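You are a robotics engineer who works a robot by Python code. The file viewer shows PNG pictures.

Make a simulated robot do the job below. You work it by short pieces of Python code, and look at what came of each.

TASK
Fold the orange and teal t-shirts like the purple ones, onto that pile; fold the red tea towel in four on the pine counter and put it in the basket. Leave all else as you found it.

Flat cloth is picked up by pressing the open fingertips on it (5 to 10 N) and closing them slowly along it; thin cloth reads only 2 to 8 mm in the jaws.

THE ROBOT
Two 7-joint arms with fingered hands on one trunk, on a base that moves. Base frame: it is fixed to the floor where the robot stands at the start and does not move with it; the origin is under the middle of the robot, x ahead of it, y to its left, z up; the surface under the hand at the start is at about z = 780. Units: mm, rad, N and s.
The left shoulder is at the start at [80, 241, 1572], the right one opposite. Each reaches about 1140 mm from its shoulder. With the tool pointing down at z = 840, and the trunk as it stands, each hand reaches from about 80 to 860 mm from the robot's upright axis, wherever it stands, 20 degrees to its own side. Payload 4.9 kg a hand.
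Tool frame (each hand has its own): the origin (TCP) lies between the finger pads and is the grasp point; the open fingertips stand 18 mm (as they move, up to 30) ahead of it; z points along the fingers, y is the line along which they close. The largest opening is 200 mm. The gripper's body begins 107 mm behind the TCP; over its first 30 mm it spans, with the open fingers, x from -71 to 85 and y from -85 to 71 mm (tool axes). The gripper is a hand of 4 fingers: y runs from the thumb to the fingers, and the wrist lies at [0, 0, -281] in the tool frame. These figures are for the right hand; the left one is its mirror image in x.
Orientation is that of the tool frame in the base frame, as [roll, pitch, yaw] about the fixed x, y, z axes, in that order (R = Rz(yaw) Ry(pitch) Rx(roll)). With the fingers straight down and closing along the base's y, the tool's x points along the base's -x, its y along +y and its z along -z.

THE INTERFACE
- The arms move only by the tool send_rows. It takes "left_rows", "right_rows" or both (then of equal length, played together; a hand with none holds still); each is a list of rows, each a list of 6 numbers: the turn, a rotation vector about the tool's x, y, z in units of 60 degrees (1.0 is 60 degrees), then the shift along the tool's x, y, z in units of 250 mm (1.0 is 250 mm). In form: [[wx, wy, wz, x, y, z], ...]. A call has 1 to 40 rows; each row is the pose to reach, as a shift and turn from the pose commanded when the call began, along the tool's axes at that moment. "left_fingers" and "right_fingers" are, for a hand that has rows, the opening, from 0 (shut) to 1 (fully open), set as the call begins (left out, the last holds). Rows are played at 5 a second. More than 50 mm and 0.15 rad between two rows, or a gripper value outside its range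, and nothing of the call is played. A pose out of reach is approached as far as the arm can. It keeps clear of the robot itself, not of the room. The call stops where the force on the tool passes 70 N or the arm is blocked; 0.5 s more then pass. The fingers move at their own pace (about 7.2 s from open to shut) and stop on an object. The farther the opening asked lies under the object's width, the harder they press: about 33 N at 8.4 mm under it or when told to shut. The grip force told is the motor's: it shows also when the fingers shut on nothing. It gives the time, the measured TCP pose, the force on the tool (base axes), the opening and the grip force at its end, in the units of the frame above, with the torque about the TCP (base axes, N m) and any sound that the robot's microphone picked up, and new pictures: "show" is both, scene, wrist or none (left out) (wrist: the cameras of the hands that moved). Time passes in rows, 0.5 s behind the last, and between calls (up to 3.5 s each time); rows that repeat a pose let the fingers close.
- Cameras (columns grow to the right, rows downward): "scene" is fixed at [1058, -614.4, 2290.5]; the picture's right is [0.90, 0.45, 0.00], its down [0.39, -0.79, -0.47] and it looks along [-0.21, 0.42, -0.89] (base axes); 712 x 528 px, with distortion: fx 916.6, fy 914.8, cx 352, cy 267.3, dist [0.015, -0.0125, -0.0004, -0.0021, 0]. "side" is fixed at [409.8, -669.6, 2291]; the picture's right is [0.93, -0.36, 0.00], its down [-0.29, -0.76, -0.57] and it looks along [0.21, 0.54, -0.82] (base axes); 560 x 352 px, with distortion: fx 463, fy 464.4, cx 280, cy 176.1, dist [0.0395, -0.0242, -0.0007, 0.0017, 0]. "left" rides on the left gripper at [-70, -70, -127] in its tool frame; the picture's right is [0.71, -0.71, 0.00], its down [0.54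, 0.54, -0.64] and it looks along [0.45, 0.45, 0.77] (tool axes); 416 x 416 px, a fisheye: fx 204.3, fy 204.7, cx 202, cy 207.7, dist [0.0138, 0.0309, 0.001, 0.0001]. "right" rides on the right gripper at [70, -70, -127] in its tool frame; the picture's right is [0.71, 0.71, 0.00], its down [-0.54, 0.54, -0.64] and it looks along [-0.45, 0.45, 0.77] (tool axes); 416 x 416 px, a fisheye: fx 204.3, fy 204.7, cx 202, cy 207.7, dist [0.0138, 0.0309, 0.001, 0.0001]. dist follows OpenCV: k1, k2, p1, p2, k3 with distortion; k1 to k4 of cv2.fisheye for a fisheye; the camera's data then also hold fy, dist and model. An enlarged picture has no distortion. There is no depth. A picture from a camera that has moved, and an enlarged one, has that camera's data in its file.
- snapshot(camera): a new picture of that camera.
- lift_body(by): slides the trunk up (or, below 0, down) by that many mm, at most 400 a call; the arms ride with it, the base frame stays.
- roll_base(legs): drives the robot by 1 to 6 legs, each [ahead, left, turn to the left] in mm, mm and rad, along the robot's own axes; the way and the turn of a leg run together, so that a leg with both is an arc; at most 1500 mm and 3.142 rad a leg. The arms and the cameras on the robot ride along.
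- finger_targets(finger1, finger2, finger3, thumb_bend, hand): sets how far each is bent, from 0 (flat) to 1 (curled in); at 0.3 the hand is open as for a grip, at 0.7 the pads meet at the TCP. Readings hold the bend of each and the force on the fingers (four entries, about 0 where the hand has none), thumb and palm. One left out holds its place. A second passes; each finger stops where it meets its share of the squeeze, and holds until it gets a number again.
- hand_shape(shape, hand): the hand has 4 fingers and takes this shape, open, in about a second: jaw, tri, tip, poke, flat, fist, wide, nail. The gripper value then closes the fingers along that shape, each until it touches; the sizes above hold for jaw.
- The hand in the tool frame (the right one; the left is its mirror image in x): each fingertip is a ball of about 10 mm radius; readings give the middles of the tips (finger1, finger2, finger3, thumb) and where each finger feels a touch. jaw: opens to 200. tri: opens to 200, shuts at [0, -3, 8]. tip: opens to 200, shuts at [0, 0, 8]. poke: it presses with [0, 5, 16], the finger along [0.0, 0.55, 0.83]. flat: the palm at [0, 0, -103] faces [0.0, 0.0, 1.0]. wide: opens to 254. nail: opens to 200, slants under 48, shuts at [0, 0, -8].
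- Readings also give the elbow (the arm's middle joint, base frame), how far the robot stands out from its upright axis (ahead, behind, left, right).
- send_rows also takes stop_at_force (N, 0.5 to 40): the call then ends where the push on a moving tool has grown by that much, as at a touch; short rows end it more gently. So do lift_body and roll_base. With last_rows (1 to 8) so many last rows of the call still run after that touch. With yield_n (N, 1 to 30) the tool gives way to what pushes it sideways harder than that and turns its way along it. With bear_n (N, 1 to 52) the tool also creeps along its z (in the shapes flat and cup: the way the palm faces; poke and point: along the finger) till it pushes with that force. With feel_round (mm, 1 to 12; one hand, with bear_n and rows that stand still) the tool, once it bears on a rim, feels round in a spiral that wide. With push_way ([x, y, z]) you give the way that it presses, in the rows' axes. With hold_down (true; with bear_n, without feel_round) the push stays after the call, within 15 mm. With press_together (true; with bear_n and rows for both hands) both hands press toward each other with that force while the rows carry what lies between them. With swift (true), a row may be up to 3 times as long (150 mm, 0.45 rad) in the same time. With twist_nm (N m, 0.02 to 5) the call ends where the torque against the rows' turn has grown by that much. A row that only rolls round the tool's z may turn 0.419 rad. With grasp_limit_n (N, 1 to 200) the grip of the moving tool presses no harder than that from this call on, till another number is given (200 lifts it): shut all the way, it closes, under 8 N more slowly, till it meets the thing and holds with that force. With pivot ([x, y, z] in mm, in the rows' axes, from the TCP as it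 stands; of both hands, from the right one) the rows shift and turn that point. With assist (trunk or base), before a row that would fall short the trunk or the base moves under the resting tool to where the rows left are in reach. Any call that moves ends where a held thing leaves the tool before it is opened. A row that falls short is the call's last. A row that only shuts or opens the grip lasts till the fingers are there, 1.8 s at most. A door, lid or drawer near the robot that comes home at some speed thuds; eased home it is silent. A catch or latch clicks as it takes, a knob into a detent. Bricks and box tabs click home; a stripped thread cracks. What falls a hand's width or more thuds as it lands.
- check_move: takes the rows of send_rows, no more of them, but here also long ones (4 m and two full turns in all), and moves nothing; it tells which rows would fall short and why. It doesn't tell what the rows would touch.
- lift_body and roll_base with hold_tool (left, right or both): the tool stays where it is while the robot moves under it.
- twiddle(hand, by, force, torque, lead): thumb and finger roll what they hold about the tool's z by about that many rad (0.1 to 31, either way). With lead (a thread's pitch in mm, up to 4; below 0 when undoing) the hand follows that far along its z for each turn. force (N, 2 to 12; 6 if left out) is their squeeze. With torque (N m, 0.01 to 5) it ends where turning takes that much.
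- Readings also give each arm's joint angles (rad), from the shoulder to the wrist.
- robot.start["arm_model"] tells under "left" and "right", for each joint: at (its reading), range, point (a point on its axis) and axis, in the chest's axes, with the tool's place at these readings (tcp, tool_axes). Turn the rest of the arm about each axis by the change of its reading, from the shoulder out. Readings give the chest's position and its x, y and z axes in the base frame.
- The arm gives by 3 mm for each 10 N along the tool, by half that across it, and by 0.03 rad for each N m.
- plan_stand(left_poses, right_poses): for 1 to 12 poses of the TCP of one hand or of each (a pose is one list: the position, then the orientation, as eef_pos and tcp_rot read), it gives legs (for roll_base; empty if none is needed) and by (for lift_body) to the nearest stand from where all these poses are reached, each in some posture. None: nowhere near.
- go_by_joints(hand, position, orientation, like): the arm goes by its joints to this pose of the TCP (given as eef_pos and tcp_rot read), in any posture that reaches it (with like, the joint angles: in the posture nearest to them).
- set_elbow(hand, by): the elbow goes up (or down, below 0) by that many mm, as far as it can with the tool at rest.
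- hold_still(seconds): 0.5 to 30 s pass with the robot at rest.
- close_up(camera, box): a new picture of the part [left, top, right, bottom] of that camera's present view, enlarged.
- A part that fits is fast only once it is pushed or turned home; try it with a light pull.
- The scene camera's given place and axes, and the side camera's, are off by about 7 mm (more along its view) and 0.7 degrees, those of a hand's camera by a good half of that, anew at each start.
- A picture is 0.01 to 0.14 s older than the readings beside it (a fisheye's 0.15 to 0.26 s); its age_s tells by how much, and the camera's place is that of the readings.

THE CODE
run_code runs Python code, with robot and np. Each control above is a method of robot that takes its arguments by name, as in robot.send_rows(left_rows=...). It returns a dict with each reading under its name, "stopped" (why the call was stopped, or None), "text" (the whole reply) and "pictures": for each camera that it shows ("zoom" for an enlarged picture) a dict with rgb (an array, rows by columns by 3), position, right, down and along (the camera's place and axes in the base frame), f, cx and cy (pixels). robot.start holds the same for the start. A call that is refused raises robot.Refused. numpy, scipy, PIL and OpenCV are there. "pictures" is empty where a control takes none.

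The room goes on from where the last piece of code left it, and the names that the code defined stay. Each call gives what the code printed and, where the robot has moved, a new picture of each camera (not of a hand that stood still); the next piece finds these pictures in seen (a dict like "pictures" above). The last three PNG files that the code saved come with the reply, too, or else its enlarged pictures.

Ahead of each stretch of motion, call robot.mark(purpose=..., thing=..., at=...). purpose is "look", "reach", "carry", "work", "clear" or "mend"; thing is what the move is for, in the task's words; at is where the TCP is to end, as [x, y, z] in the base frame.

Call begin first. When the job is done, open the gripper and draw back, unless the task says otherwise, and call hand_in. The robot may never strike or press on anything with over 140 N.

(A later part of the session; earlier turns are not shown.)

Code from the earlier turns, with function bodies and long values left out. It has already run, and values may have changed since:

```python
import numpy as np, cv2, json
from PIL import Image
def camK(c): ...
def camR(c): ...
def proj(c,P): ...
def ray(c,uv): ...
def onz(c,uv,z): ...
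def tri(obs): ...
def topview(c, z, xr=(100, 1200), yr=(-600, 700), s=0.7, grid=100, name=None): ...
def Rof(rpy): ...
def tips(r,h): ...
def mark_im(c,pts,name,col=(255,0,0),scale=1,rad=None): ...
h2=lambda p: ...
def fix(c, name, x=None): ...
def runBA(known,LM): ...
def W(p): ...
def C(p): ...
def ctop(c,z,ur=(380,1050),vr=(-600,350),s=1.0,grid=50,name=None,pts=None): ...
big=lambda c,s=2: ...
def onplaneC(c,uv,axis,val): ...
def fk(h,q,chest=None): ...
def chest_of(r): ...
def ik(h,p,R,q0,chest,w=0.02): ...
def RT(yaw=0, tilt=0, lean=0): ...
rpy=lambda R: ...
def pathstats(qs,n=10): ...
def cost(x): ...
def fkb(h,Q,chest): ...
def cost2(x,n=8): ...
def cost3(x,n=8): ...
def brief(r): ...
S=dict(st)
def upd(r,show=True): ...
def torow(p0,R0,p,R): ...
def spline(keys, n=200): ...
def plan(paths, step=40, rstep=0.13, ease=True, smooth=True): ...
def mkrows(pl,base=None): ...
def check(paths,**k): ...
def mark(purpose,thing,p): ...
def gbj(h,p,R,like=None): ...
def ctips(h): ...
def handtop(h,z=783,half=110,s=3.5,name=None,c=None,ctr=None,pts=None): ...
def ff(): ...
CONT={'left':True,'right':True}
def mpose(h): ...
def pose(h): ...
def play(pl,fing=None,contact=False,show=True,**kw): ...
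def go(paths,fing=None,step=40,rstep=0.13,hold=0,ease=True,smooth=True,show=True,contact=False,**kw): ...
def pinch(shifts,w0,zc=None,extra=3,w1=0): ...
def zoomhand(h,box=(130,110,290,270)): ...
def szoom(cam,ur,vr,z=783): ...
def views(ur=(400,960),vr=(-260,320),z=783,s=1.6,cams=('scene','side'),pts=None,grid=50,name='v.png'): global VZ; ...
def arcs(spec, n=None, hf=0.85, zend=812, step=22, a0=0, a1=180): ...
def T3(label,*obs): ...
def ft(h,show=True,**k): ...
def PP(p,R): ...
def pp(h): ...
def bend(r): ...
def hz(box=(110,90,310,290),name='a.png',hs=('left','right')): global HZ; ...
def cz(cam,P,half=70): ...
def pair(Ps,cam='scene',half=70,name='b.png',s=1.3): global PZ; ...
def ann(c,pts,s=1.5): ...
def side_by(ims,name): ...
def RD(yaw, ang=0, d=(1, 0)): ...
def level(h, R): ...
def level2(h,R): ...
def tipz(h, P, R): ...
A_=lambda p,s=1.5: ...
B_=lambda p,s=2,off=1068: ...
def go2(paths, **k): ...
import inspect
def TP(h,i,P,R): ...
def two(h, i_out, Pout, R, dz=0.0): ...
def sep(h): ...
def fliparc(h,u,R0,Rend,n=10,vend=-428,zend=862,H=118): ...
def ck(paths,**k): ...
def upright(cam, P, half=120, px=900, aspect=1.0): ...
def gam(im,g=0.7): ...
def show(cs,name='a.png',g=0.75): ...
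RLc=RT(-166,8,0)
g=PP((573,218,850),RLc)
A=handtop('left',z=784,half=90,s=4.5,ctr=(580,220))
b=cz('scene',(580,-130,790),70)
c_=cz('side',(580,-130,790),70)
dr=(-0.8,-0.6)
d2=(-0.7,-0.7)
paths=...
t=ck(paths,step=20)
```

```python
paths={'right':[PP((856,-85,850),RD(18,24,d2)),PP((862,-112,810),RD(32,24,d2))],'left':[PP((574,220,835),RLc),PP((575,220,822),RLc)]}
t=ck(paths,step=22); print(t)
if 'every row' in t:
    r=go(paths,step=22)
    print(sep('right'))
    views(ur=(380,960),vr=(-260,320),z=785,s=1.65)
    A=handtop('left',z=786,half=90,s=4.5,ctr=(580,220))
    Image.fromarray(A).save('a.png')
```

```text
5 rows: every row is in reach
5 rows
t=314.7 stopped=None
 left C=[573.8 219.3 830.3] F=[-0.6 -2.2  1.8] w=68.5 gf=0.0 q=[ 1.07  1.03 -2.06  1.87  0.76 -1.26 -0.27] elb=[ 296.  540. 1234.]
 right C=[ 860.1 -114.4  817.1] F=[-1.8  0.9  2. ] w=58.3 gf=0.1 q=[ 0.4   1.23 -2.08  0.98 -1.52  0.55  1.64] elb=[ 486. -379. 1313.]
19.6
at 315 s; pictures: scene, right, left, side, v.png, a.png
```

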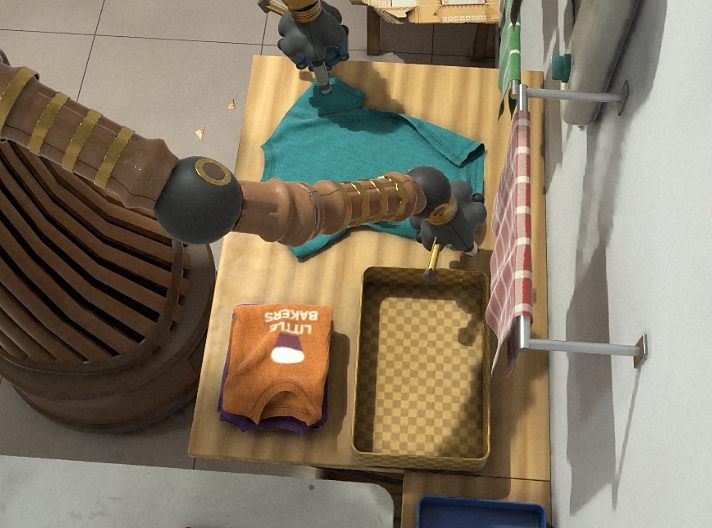

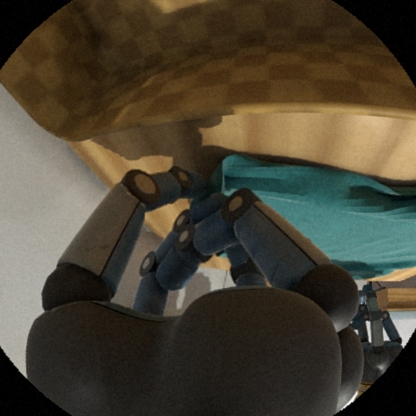

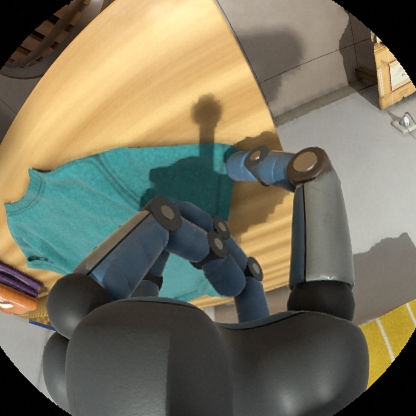

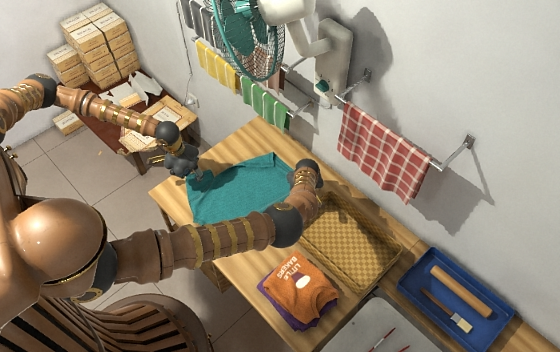

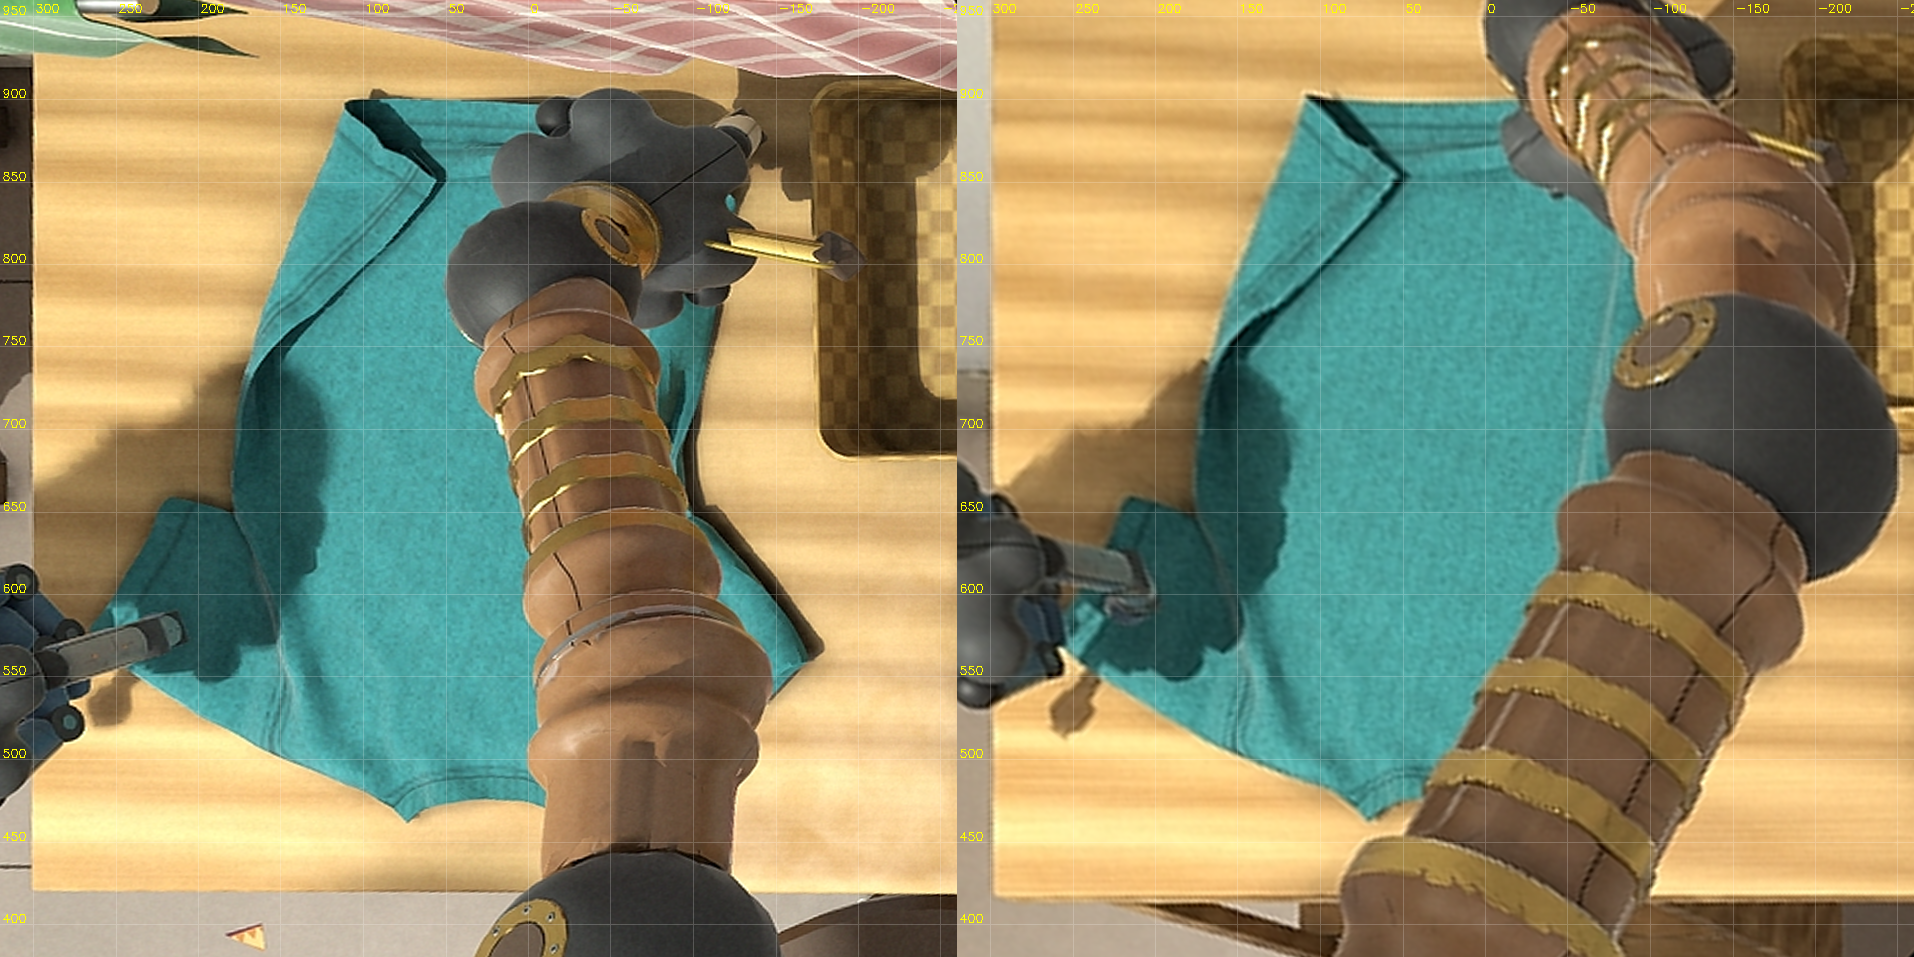

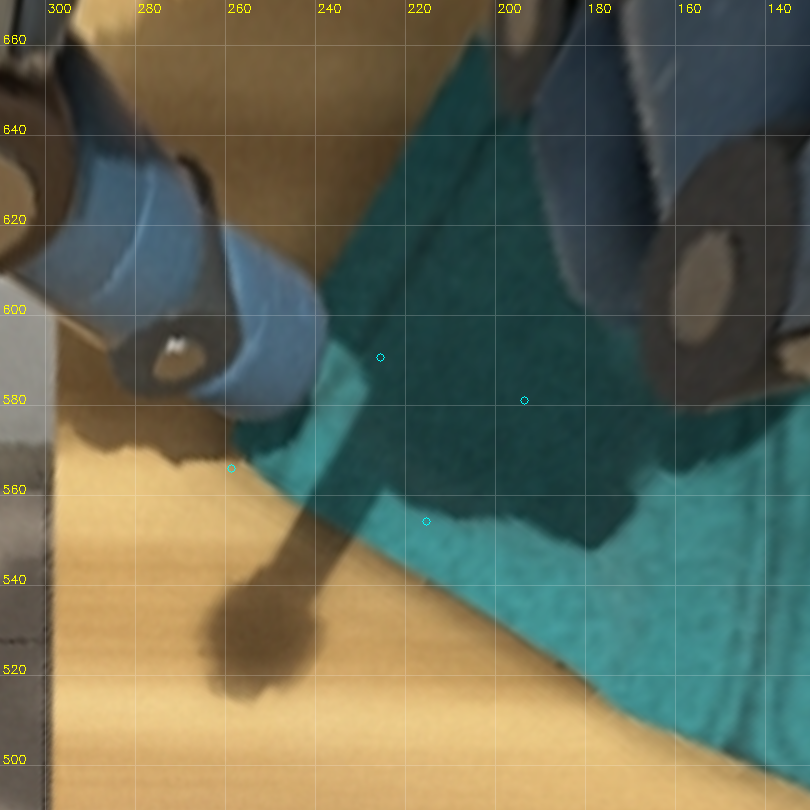

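```python
gl=two('left',3,(573.5,250,790),RT(-166,5,0),0.0)
mark('reach','teal t-shirt: left cuff',gl[0])
r=go({'left':[(gl[0]+[0,0,12],gl[1]),gl]},step=14,contact=True)
print(np.round(ctips('left')[[3,1]],1),S['left_finger forces'])
if S['left_finger forces'][4]<2 and S['left_wrist_force'][2]>3:
    ft('left',finger2=0.71,thumb_bend=0.76)
    r=upd(robot.hold_still(seconds=0.5),False)
    print(sep('left'),S['left_fingertips'],S['left_finger forces'],pp('left'))
hz(box=(110,90,330,310),hs=('left',))
```

```text
3 rows
t=315.8 stopped=None
 left C=[582.1 210.2 799. ] F=[ 0.5 -1.   6.6] w=67.9 gf=0.1 q=[ 1.02  0.99 -2.05  1.75  0.81 -1.22 -0.33] elb=[ 307.  520. 1220.]
 right C=[ 859.7 -114.7  817.9] F=[-1.   0.6  2.3] w=58.3 gf=0.0 q=[ 0.4   1.23 -2.09  0.98 -1.52  0.54  1.65] elb=[ 486. -378. 1314.]
[[573.7 249.5 792.2]
 [589.5 184.6 792.5]] [0.0, 0.1, 0.0, 0.1, 0.0, 0.1]
t 317.1 left [[26.3, 0.1, -61.4], [0.6, 11.7, 8.9], [-15.7, 0.3, -32.7], [-0.1, -7.2, 5.2]] [1.0, 0.69, 0.88, 0.7] [0.0, 0.1, 0.0, 0.0, 0.0, 0.0] gf 0.1 w 58.6 F [ 1.2 -0.6  9.8] z 799.9
19.3 [[26.3, 0.1, -61.4], [0.6, 11.7, 8.9], [-15.7, 0.3, -32.7], [-0.1, -7.2, 5.2]] [0.1, 0.0, 0.0, 0.1, 0.0, 0.0] [582.83354096 211.06085181 791.93713776]
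at 318 s; pictures: scene, left, side, a.png
```

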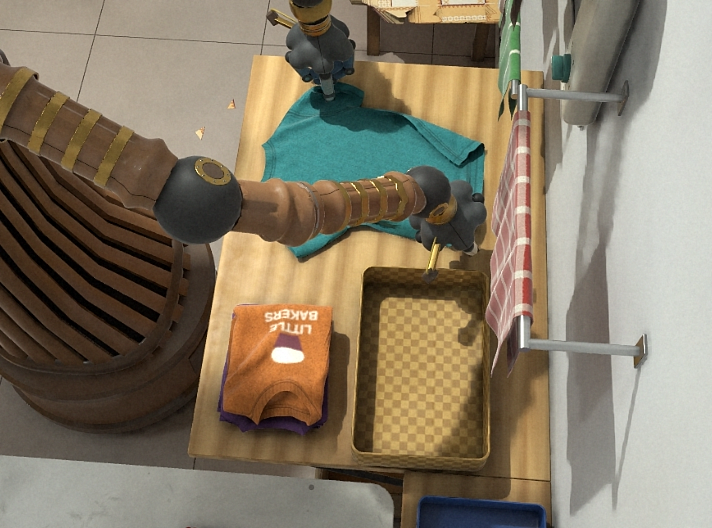

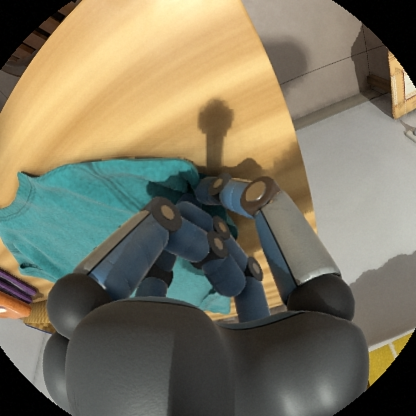

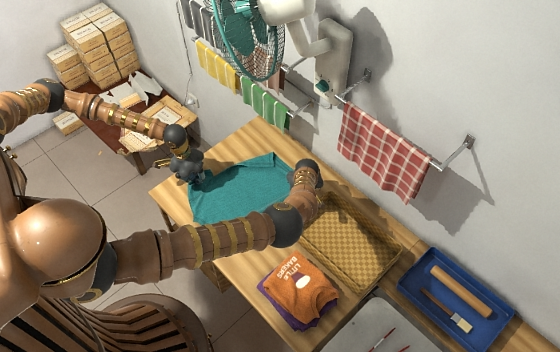

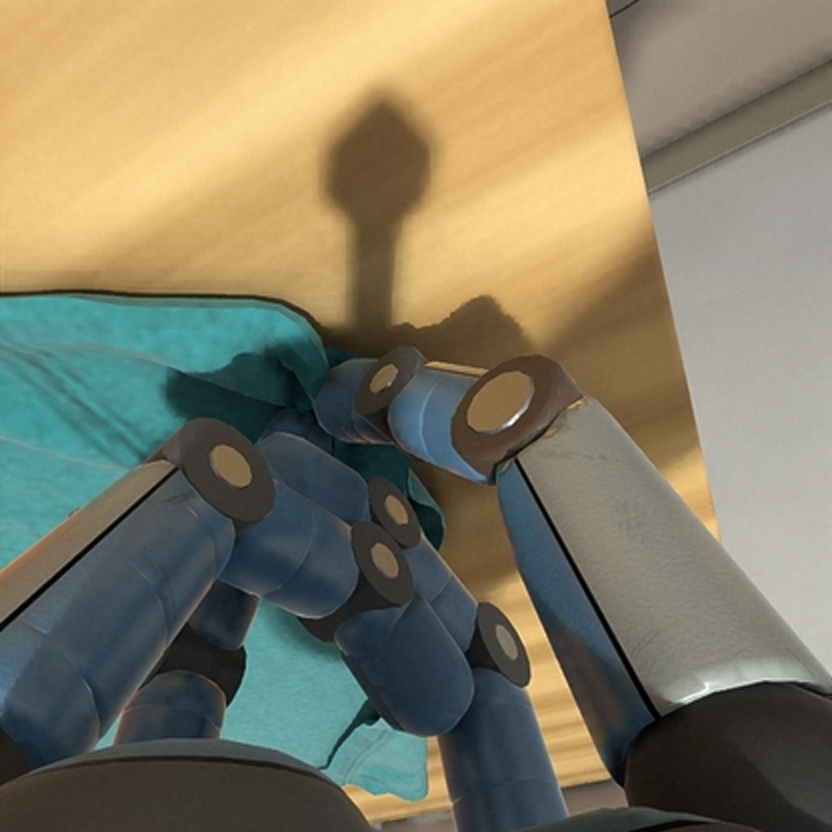

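```python
R0=mpose('left')[1]
for lean in (45,35):
    paths={'left':[PP((583,203,825),R0),PP((583,178,858),RT(-172,5,8)),PP((583,125,880),RT(-180,5,18)),PP((583,75,862),RT(-188,5,lean-10)),PP((583,50,832),RT(-192,5,lean-3)),PP((583,44,818),RT(-194,5,lean))]}
    t=ck(paths,step=20); print(t)
    if 'every row' in t: break
if 'every row' in t:
    mark('work','teal t-shirt: fold the left sleeve in',(583,44,818))
    r=go(paths,step=20)
    print(sep('left'),sep('right'))
    views(ur=(380,960),vr=(-260,320),z=787,s=1.65)
    hz(box=(60,20,360,320),hs=('left',))
```

```text
13 rows: every row is in reach
13 rows
t=321.1 stopped=None
 left C=[582.9  37.8 823. ] F=[ 1.2 -2.1  1. ] w=55.2 gf=0.1 q=[-0.02  1.02 -1.92  1.16  0.94 -1.84 -0.37] elb=[ 458.  183. 1234.]
 right C=[ 860.  -116.3  816.8] F=[0.3 0.9 0.7] w=58.3 gf=0.1 q=[ 0.4   1.23 -2.09  0.99 -1.52  0.54  1.65] elb=[ 486. -379. 1314.]
18.2 19.6
at 321 s; pictures: scene, left, side, v.png, a.png
```

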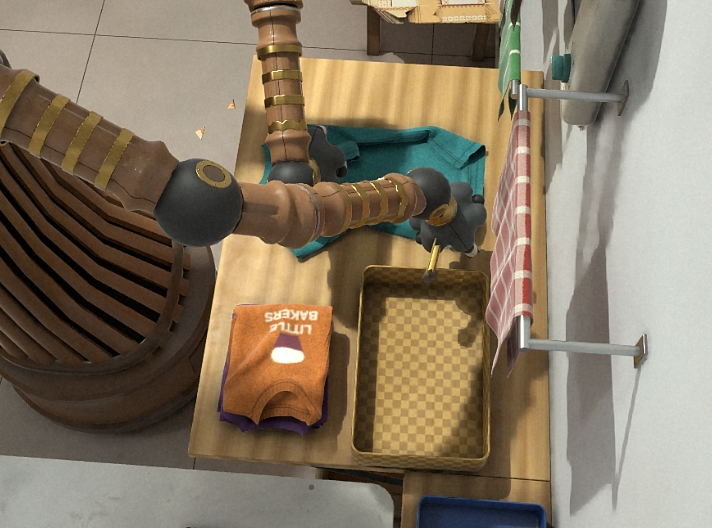

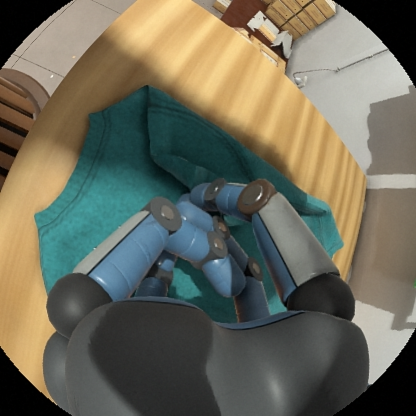

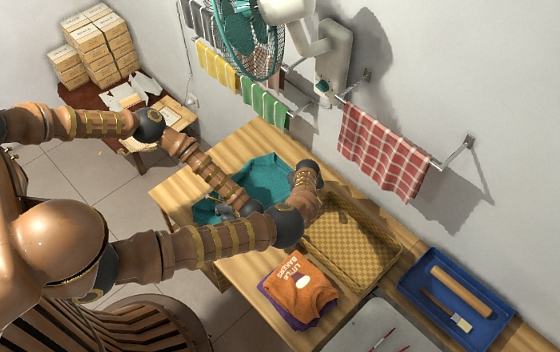

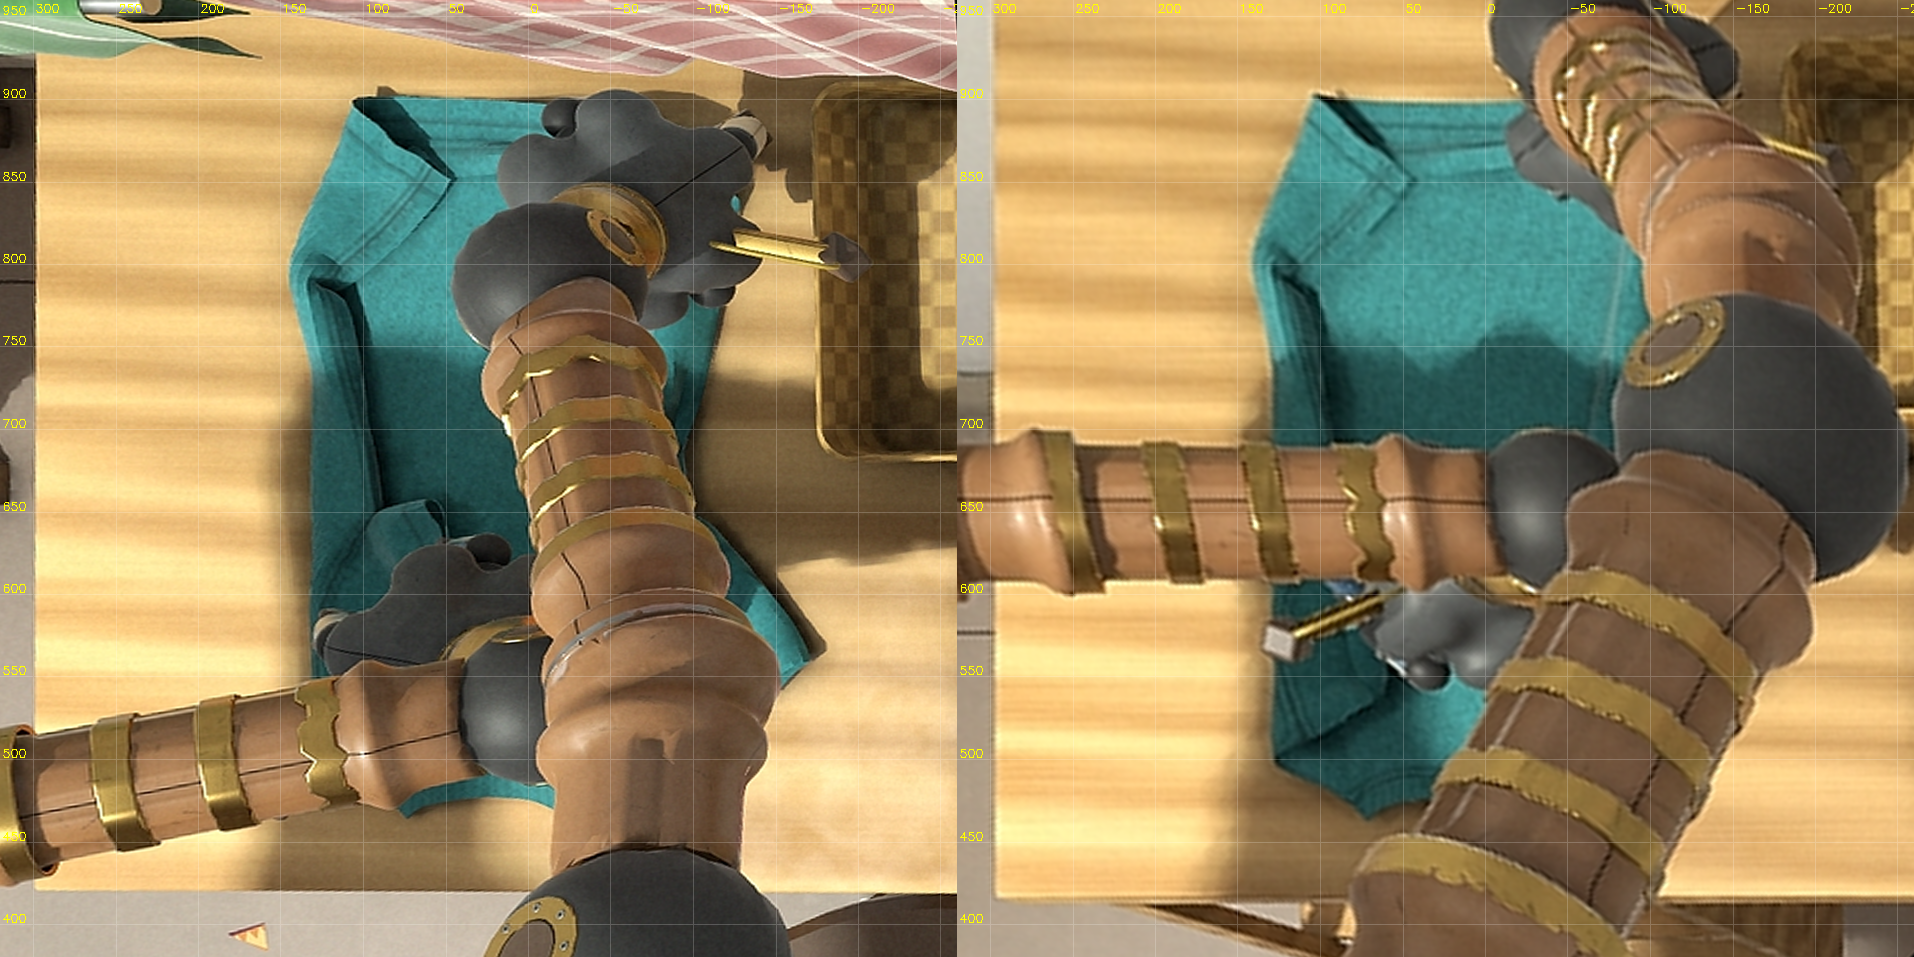

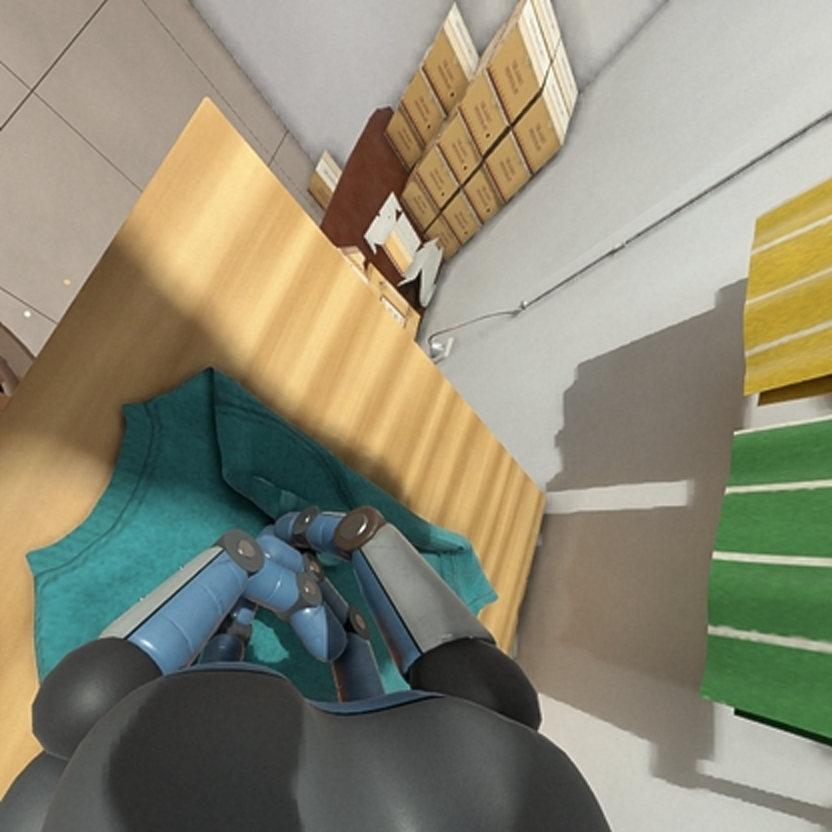

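```python
R0=mpose('left')[1]
paths={'left':[PP((577,25,826),R0),PP((570,2,820),R0)]}
t=ck(paths,step=16); print(t)
if 'every row' in t:
    r=go(paths,step=16)
    print(sep('left'),sep('right'))
    views(ur=(380,960),vr=(-260,320),z=787,s=1.65)
    hz(box=(60,60,360,360),hs=('left',))
```

```text
3 rows: every row is in reach
3 rows
t=322.2 stopped=None
 left C=[568.9  -3.  825. ] F=[ 1.  -1.6  0.2] w=55.2 gf=0.0 q=[-0.13  1.01 -1.88  1.09  0.97 -1.85 -0.35] elb=[ 451.  145. 1234.]
 right C=[ 860.  -116.1  816.8] F=[0.4 0.9 0.8] w=58.3 gf=0.0 q=[ 0.4   1.23 -2.09  0.98 -1.52  0.54  1.65] elb=[ 486. -379. 1314.]
18.2 19.6
at 322 s; pictures: scene, left, side, v.png, a.png
```

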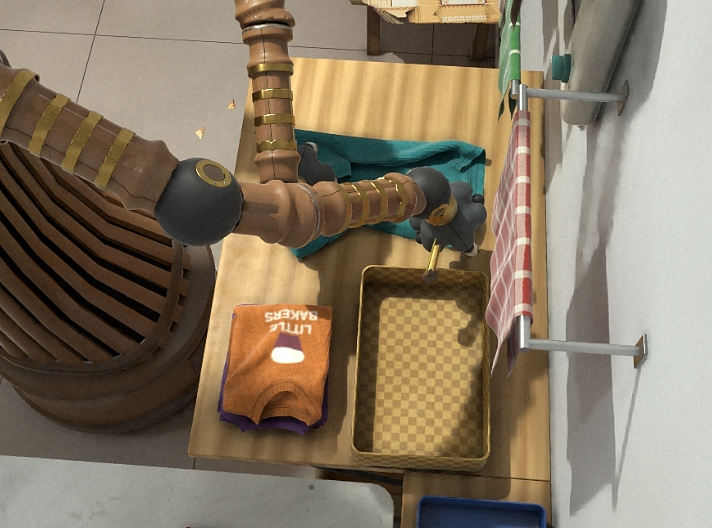

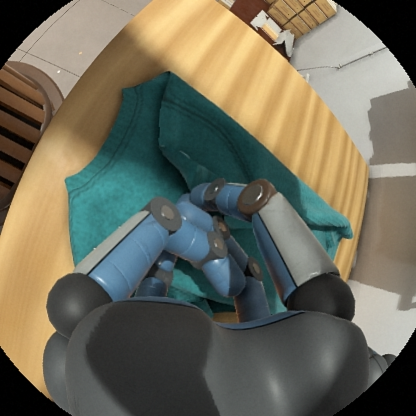

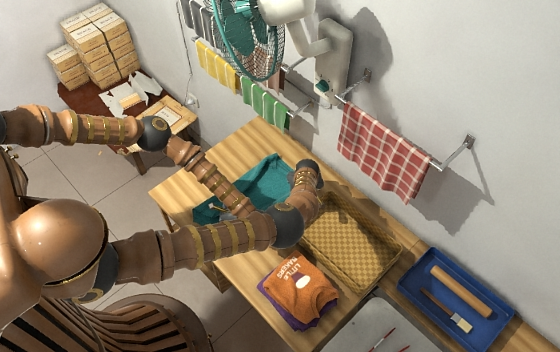

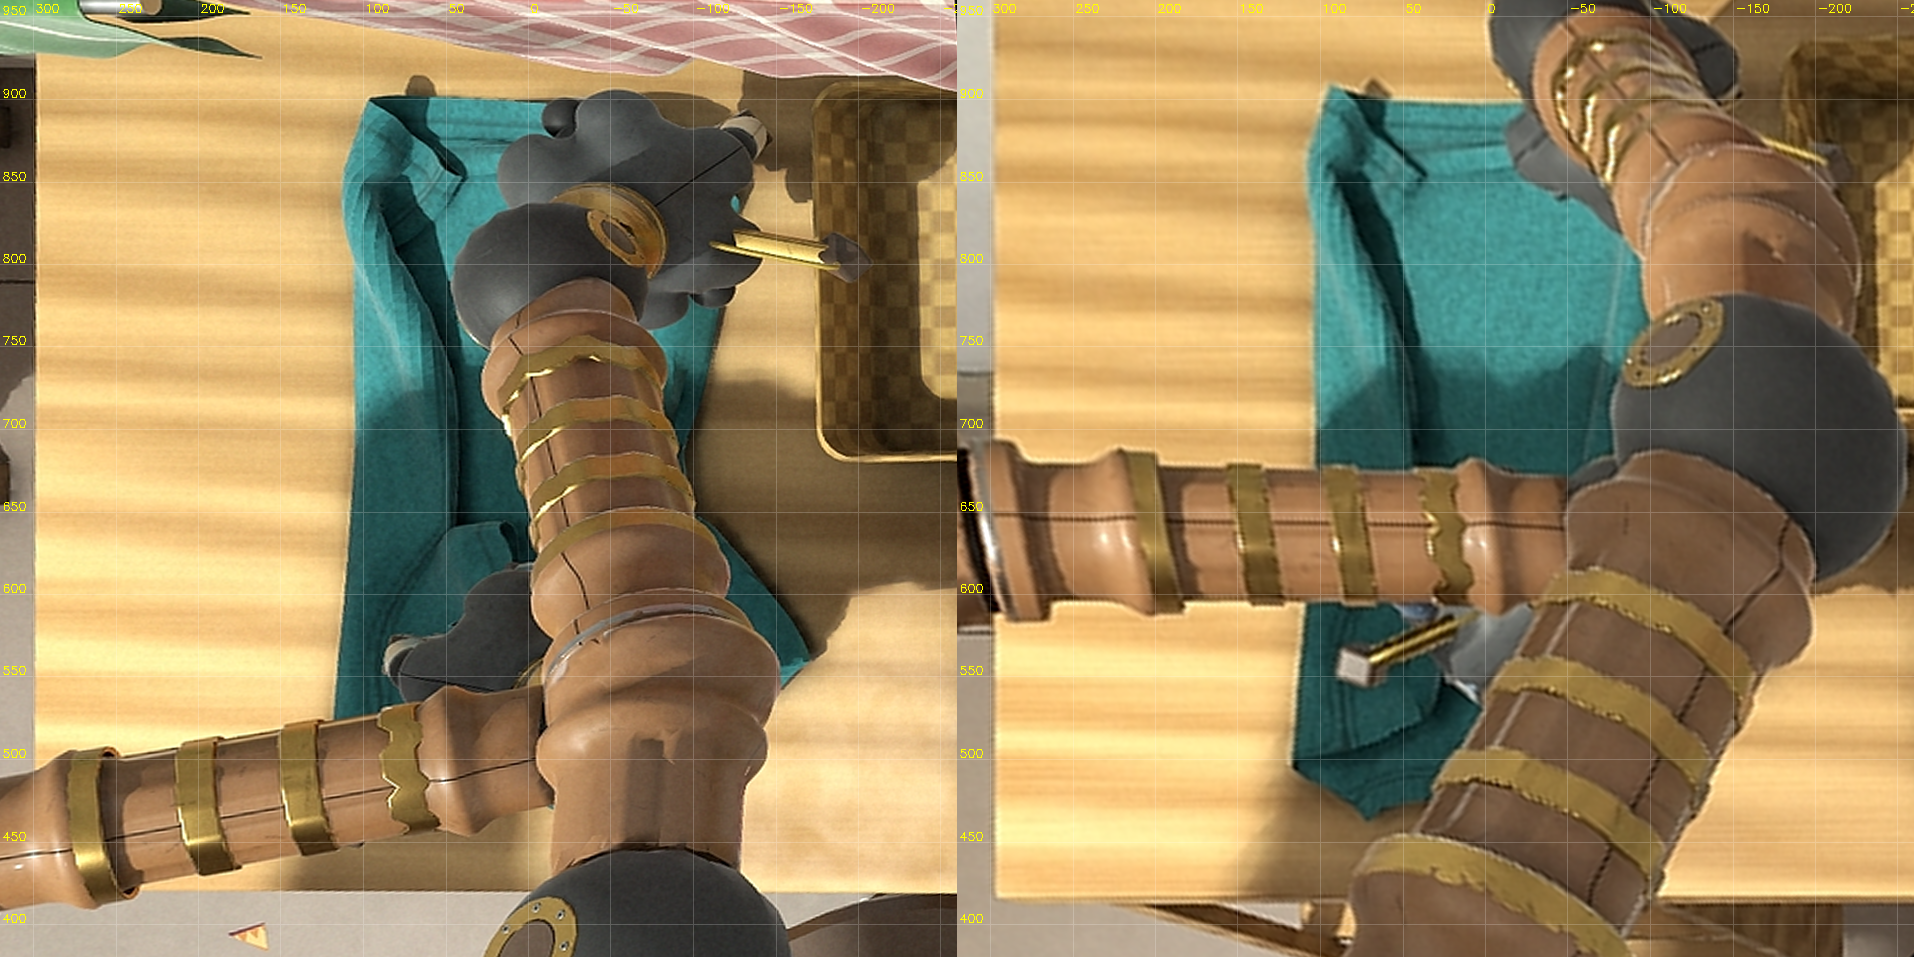

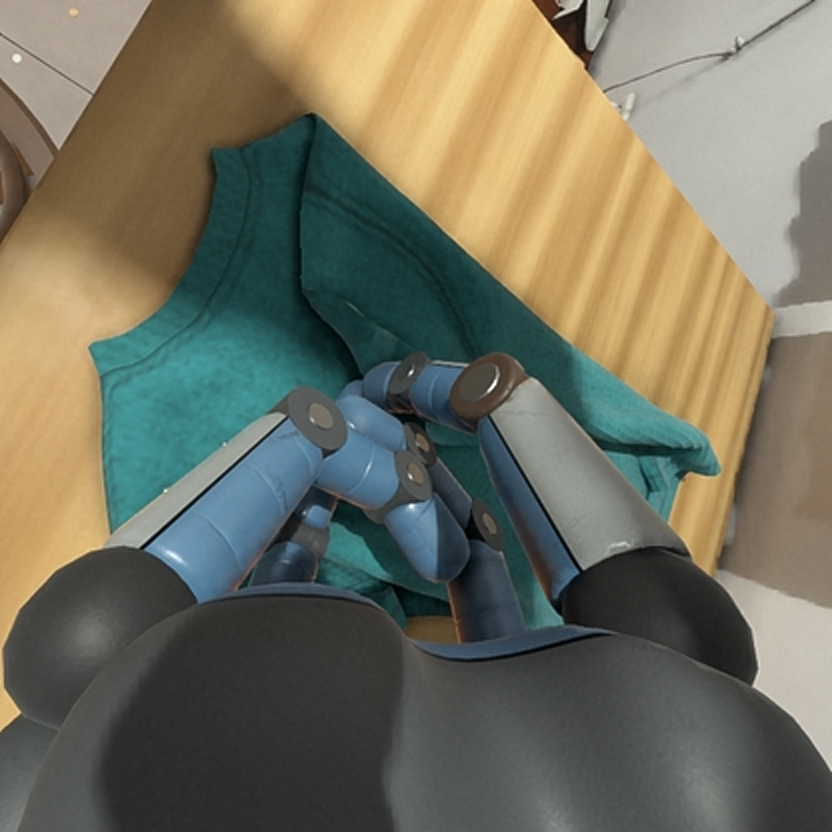

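```python
mark('clear','teal t-shirt: left sleeve',(560,-20,880))
ft('left',thumb_bend=bend(28),finger2=bend(38))
p,R=mpose('left')
paths={'left':[PP((568,-25,842),R),PP((556,-60,880),RT(-185,8,22)),PP((548,-100,875),RT(-180,10,0))]}
t=ck(paths,step=28); print(t)
r=go2(paths,step=28)
print(S['left_fingertips'],S['left_bend'])
views(ur=(380,960),vr=(-260,320),z=787,s=1.65)
hz(box=(40,20,380,360),hs=('left',))
```

```text
t 323.7 left [[26.3, 0.1, -61.4], [0.3, 37.1, 8.8], [-15.7, 0.3, -32.7], [0.1, -24.5, 5.9]] [1.0, 0.59, 0.88, 0.63] [0.0, 0.0, 0.1, 0.1, 0.0, 0.1] gf 0.1 w 62.0 F [ 1.  -1.4  1.5] z 825.2
9 rows: every row is in reach
9 rows
t=326.0 stopped=None
 left C=[547.1 -99.8 883.7] F=[ 0.1 -0.3  2.5] w=62.9 gf=0.1 q=[ 0.32  0.97 -1.81  1.76  0.76 -1.48 -0.02] elb=[ 444.  309. 1221.]
 right C=[ 859.9 -115.6  816.9] F=[-0.2  0.7  0.8] w=58.3 gf=0.0 q=[ 0.4   1.23 -2.09  0.99 -1.52  0.54  1.65] elb=[ 486. -379. 1314.]
[[26.3, 0.1, -61.4], [0.2, 40.0, 7.4], [-15.7, 0.3, -32.7], [0.1, -26.0, 6.2]] [1.0, 0.58, 0.88, 0.63]
at 326 s; pictures: scene, left, side, v.png, a.png
```

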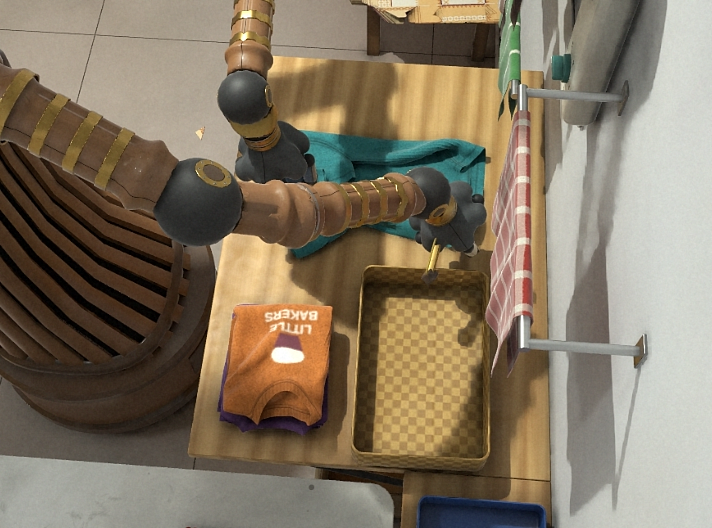

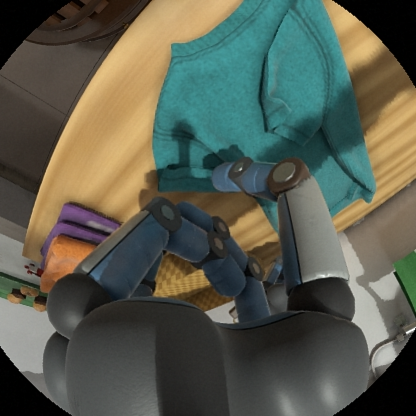

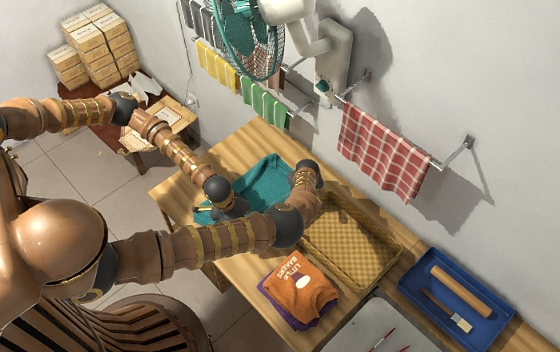

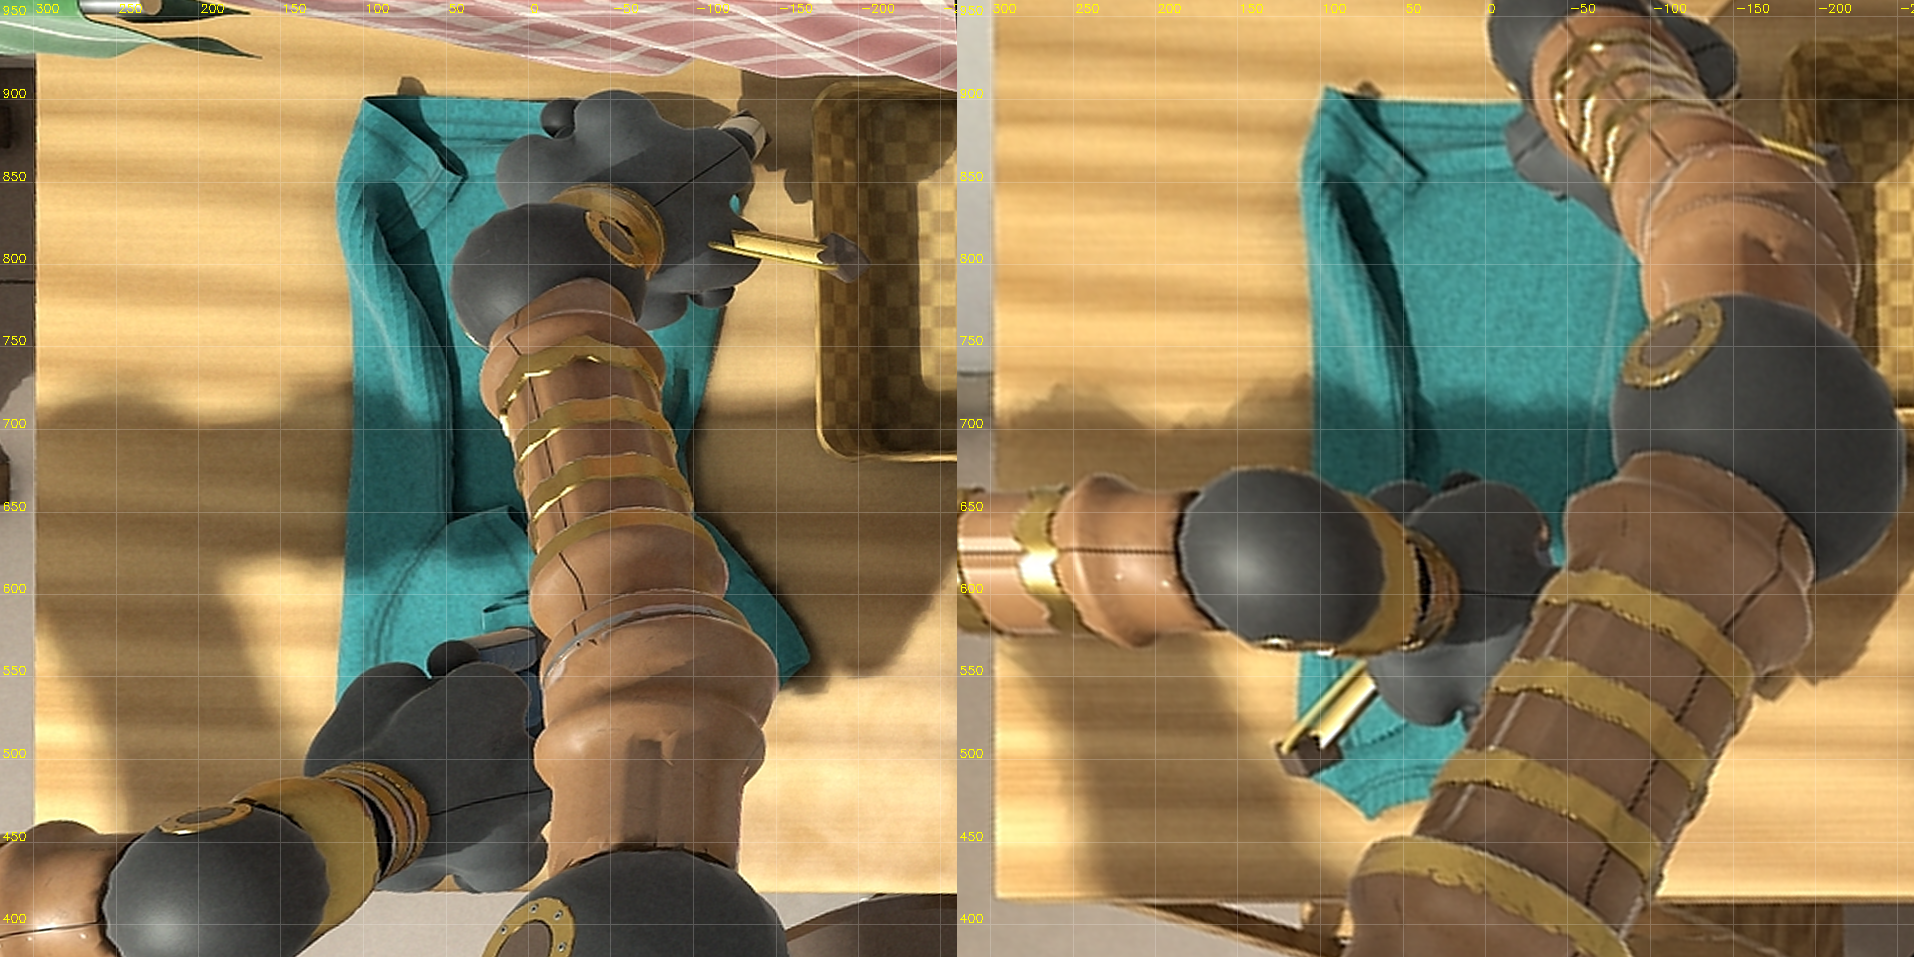

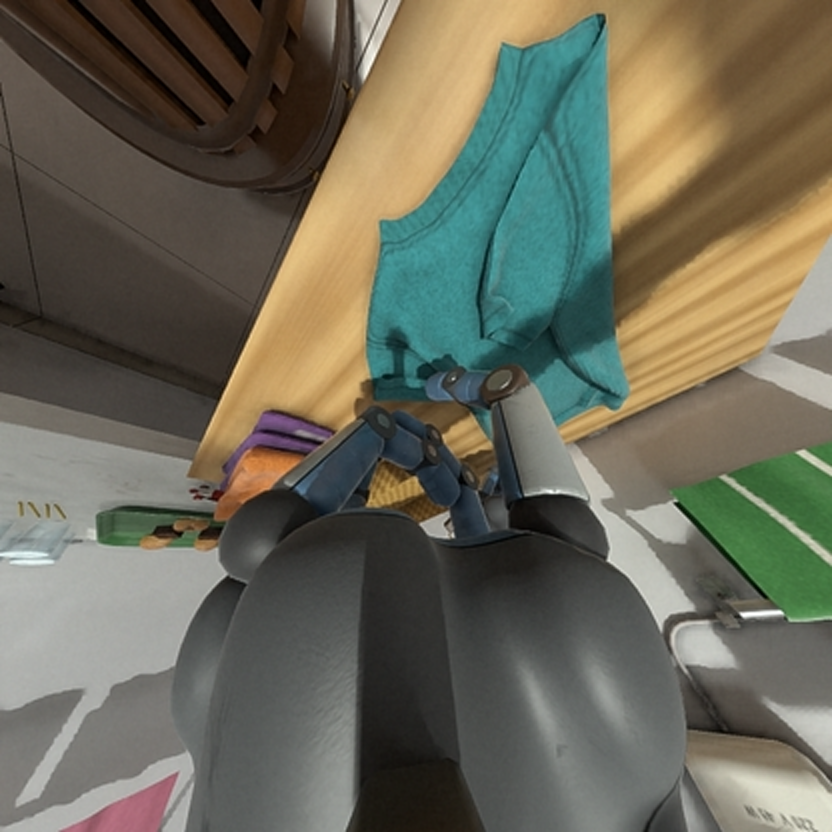

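```python
z=fix(zoomhand('left',(120,20,380,280)),'left')
A=ctop(z,788,ur=(430,760),vr=(-200,140),s=2.7,grid=25,pts=ctips('left')[[1,3]])
z2=fix(zoomhand('left',(135,110,255,230)),'left')
Image.fromarray(np.hstack([gam(A[:832],0.8),gam(big(z2),0.8)])).save('a.png')
```

```text
at 326 s; pictures: a.png
```

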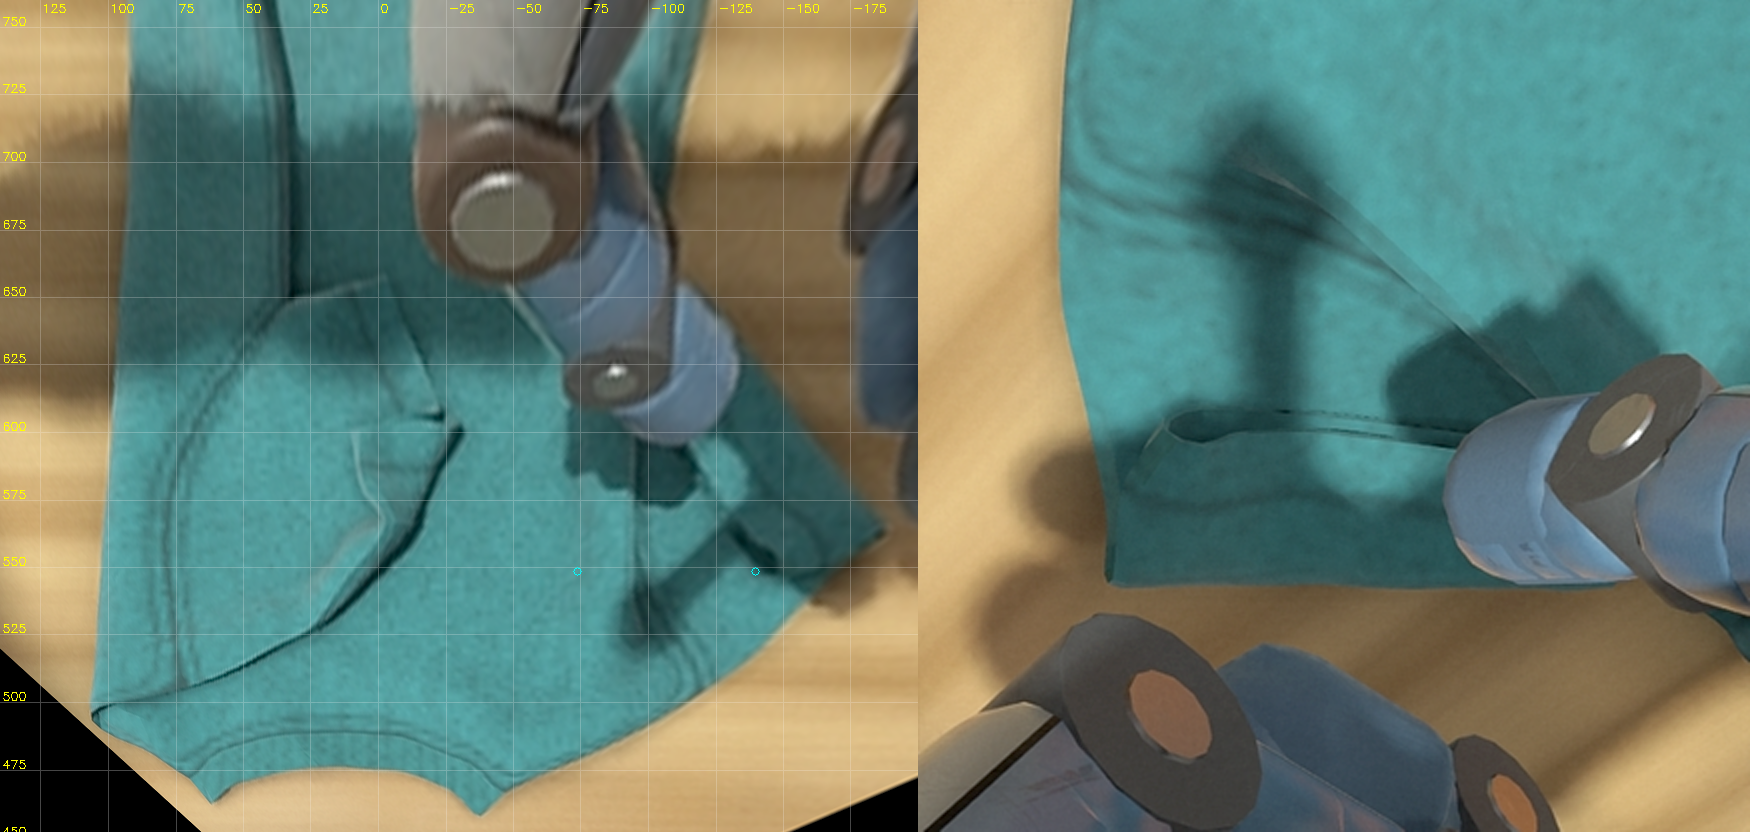

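```python
brief(S)
print(pp('left'),pp('right'),sep('left'),sep('right'))
print(ctips('left'))
views(ur=(400,960),vr=(-260,200),z=785,s=1.8)
hz(box=(40,40,376,376),name='a.png')
```

```text
t=326.0 stopped=None
 left C=[547.1 -99.8 883.7] F=[ 0.1 -0.3  2.5] w=62.9 gf=0.1 q=[ 0.32  0.97 -1.81  1.76  0.76 -1.48 -0.02] elb=[ 444.  309. 1221.]
 right C=[ 859.9 -115.6  816.9] F=[-0.2  0.7  0.8] w=58.3 gf=0.0 q=[ 0.4   1.23 -2.09  0.99 -1.52  0.54  1.65] elb=[ 486. -379. 1314.]
[548.55327362 -99.79266539 875.82641171] [ 862.16121697 -113.32350917  809.59453326] 66.0 19.6
[[ 562.14962668  -99.8174518   948.78666507]
 [ 548.52869913 -139.79173018  876.51504269]
 [ 525.89432287  -99.96898795  913.10389636]
 [ 548.40785834  -73.78936615  877.57492053]]
at 326 s; pictures: v.png, a.png
```

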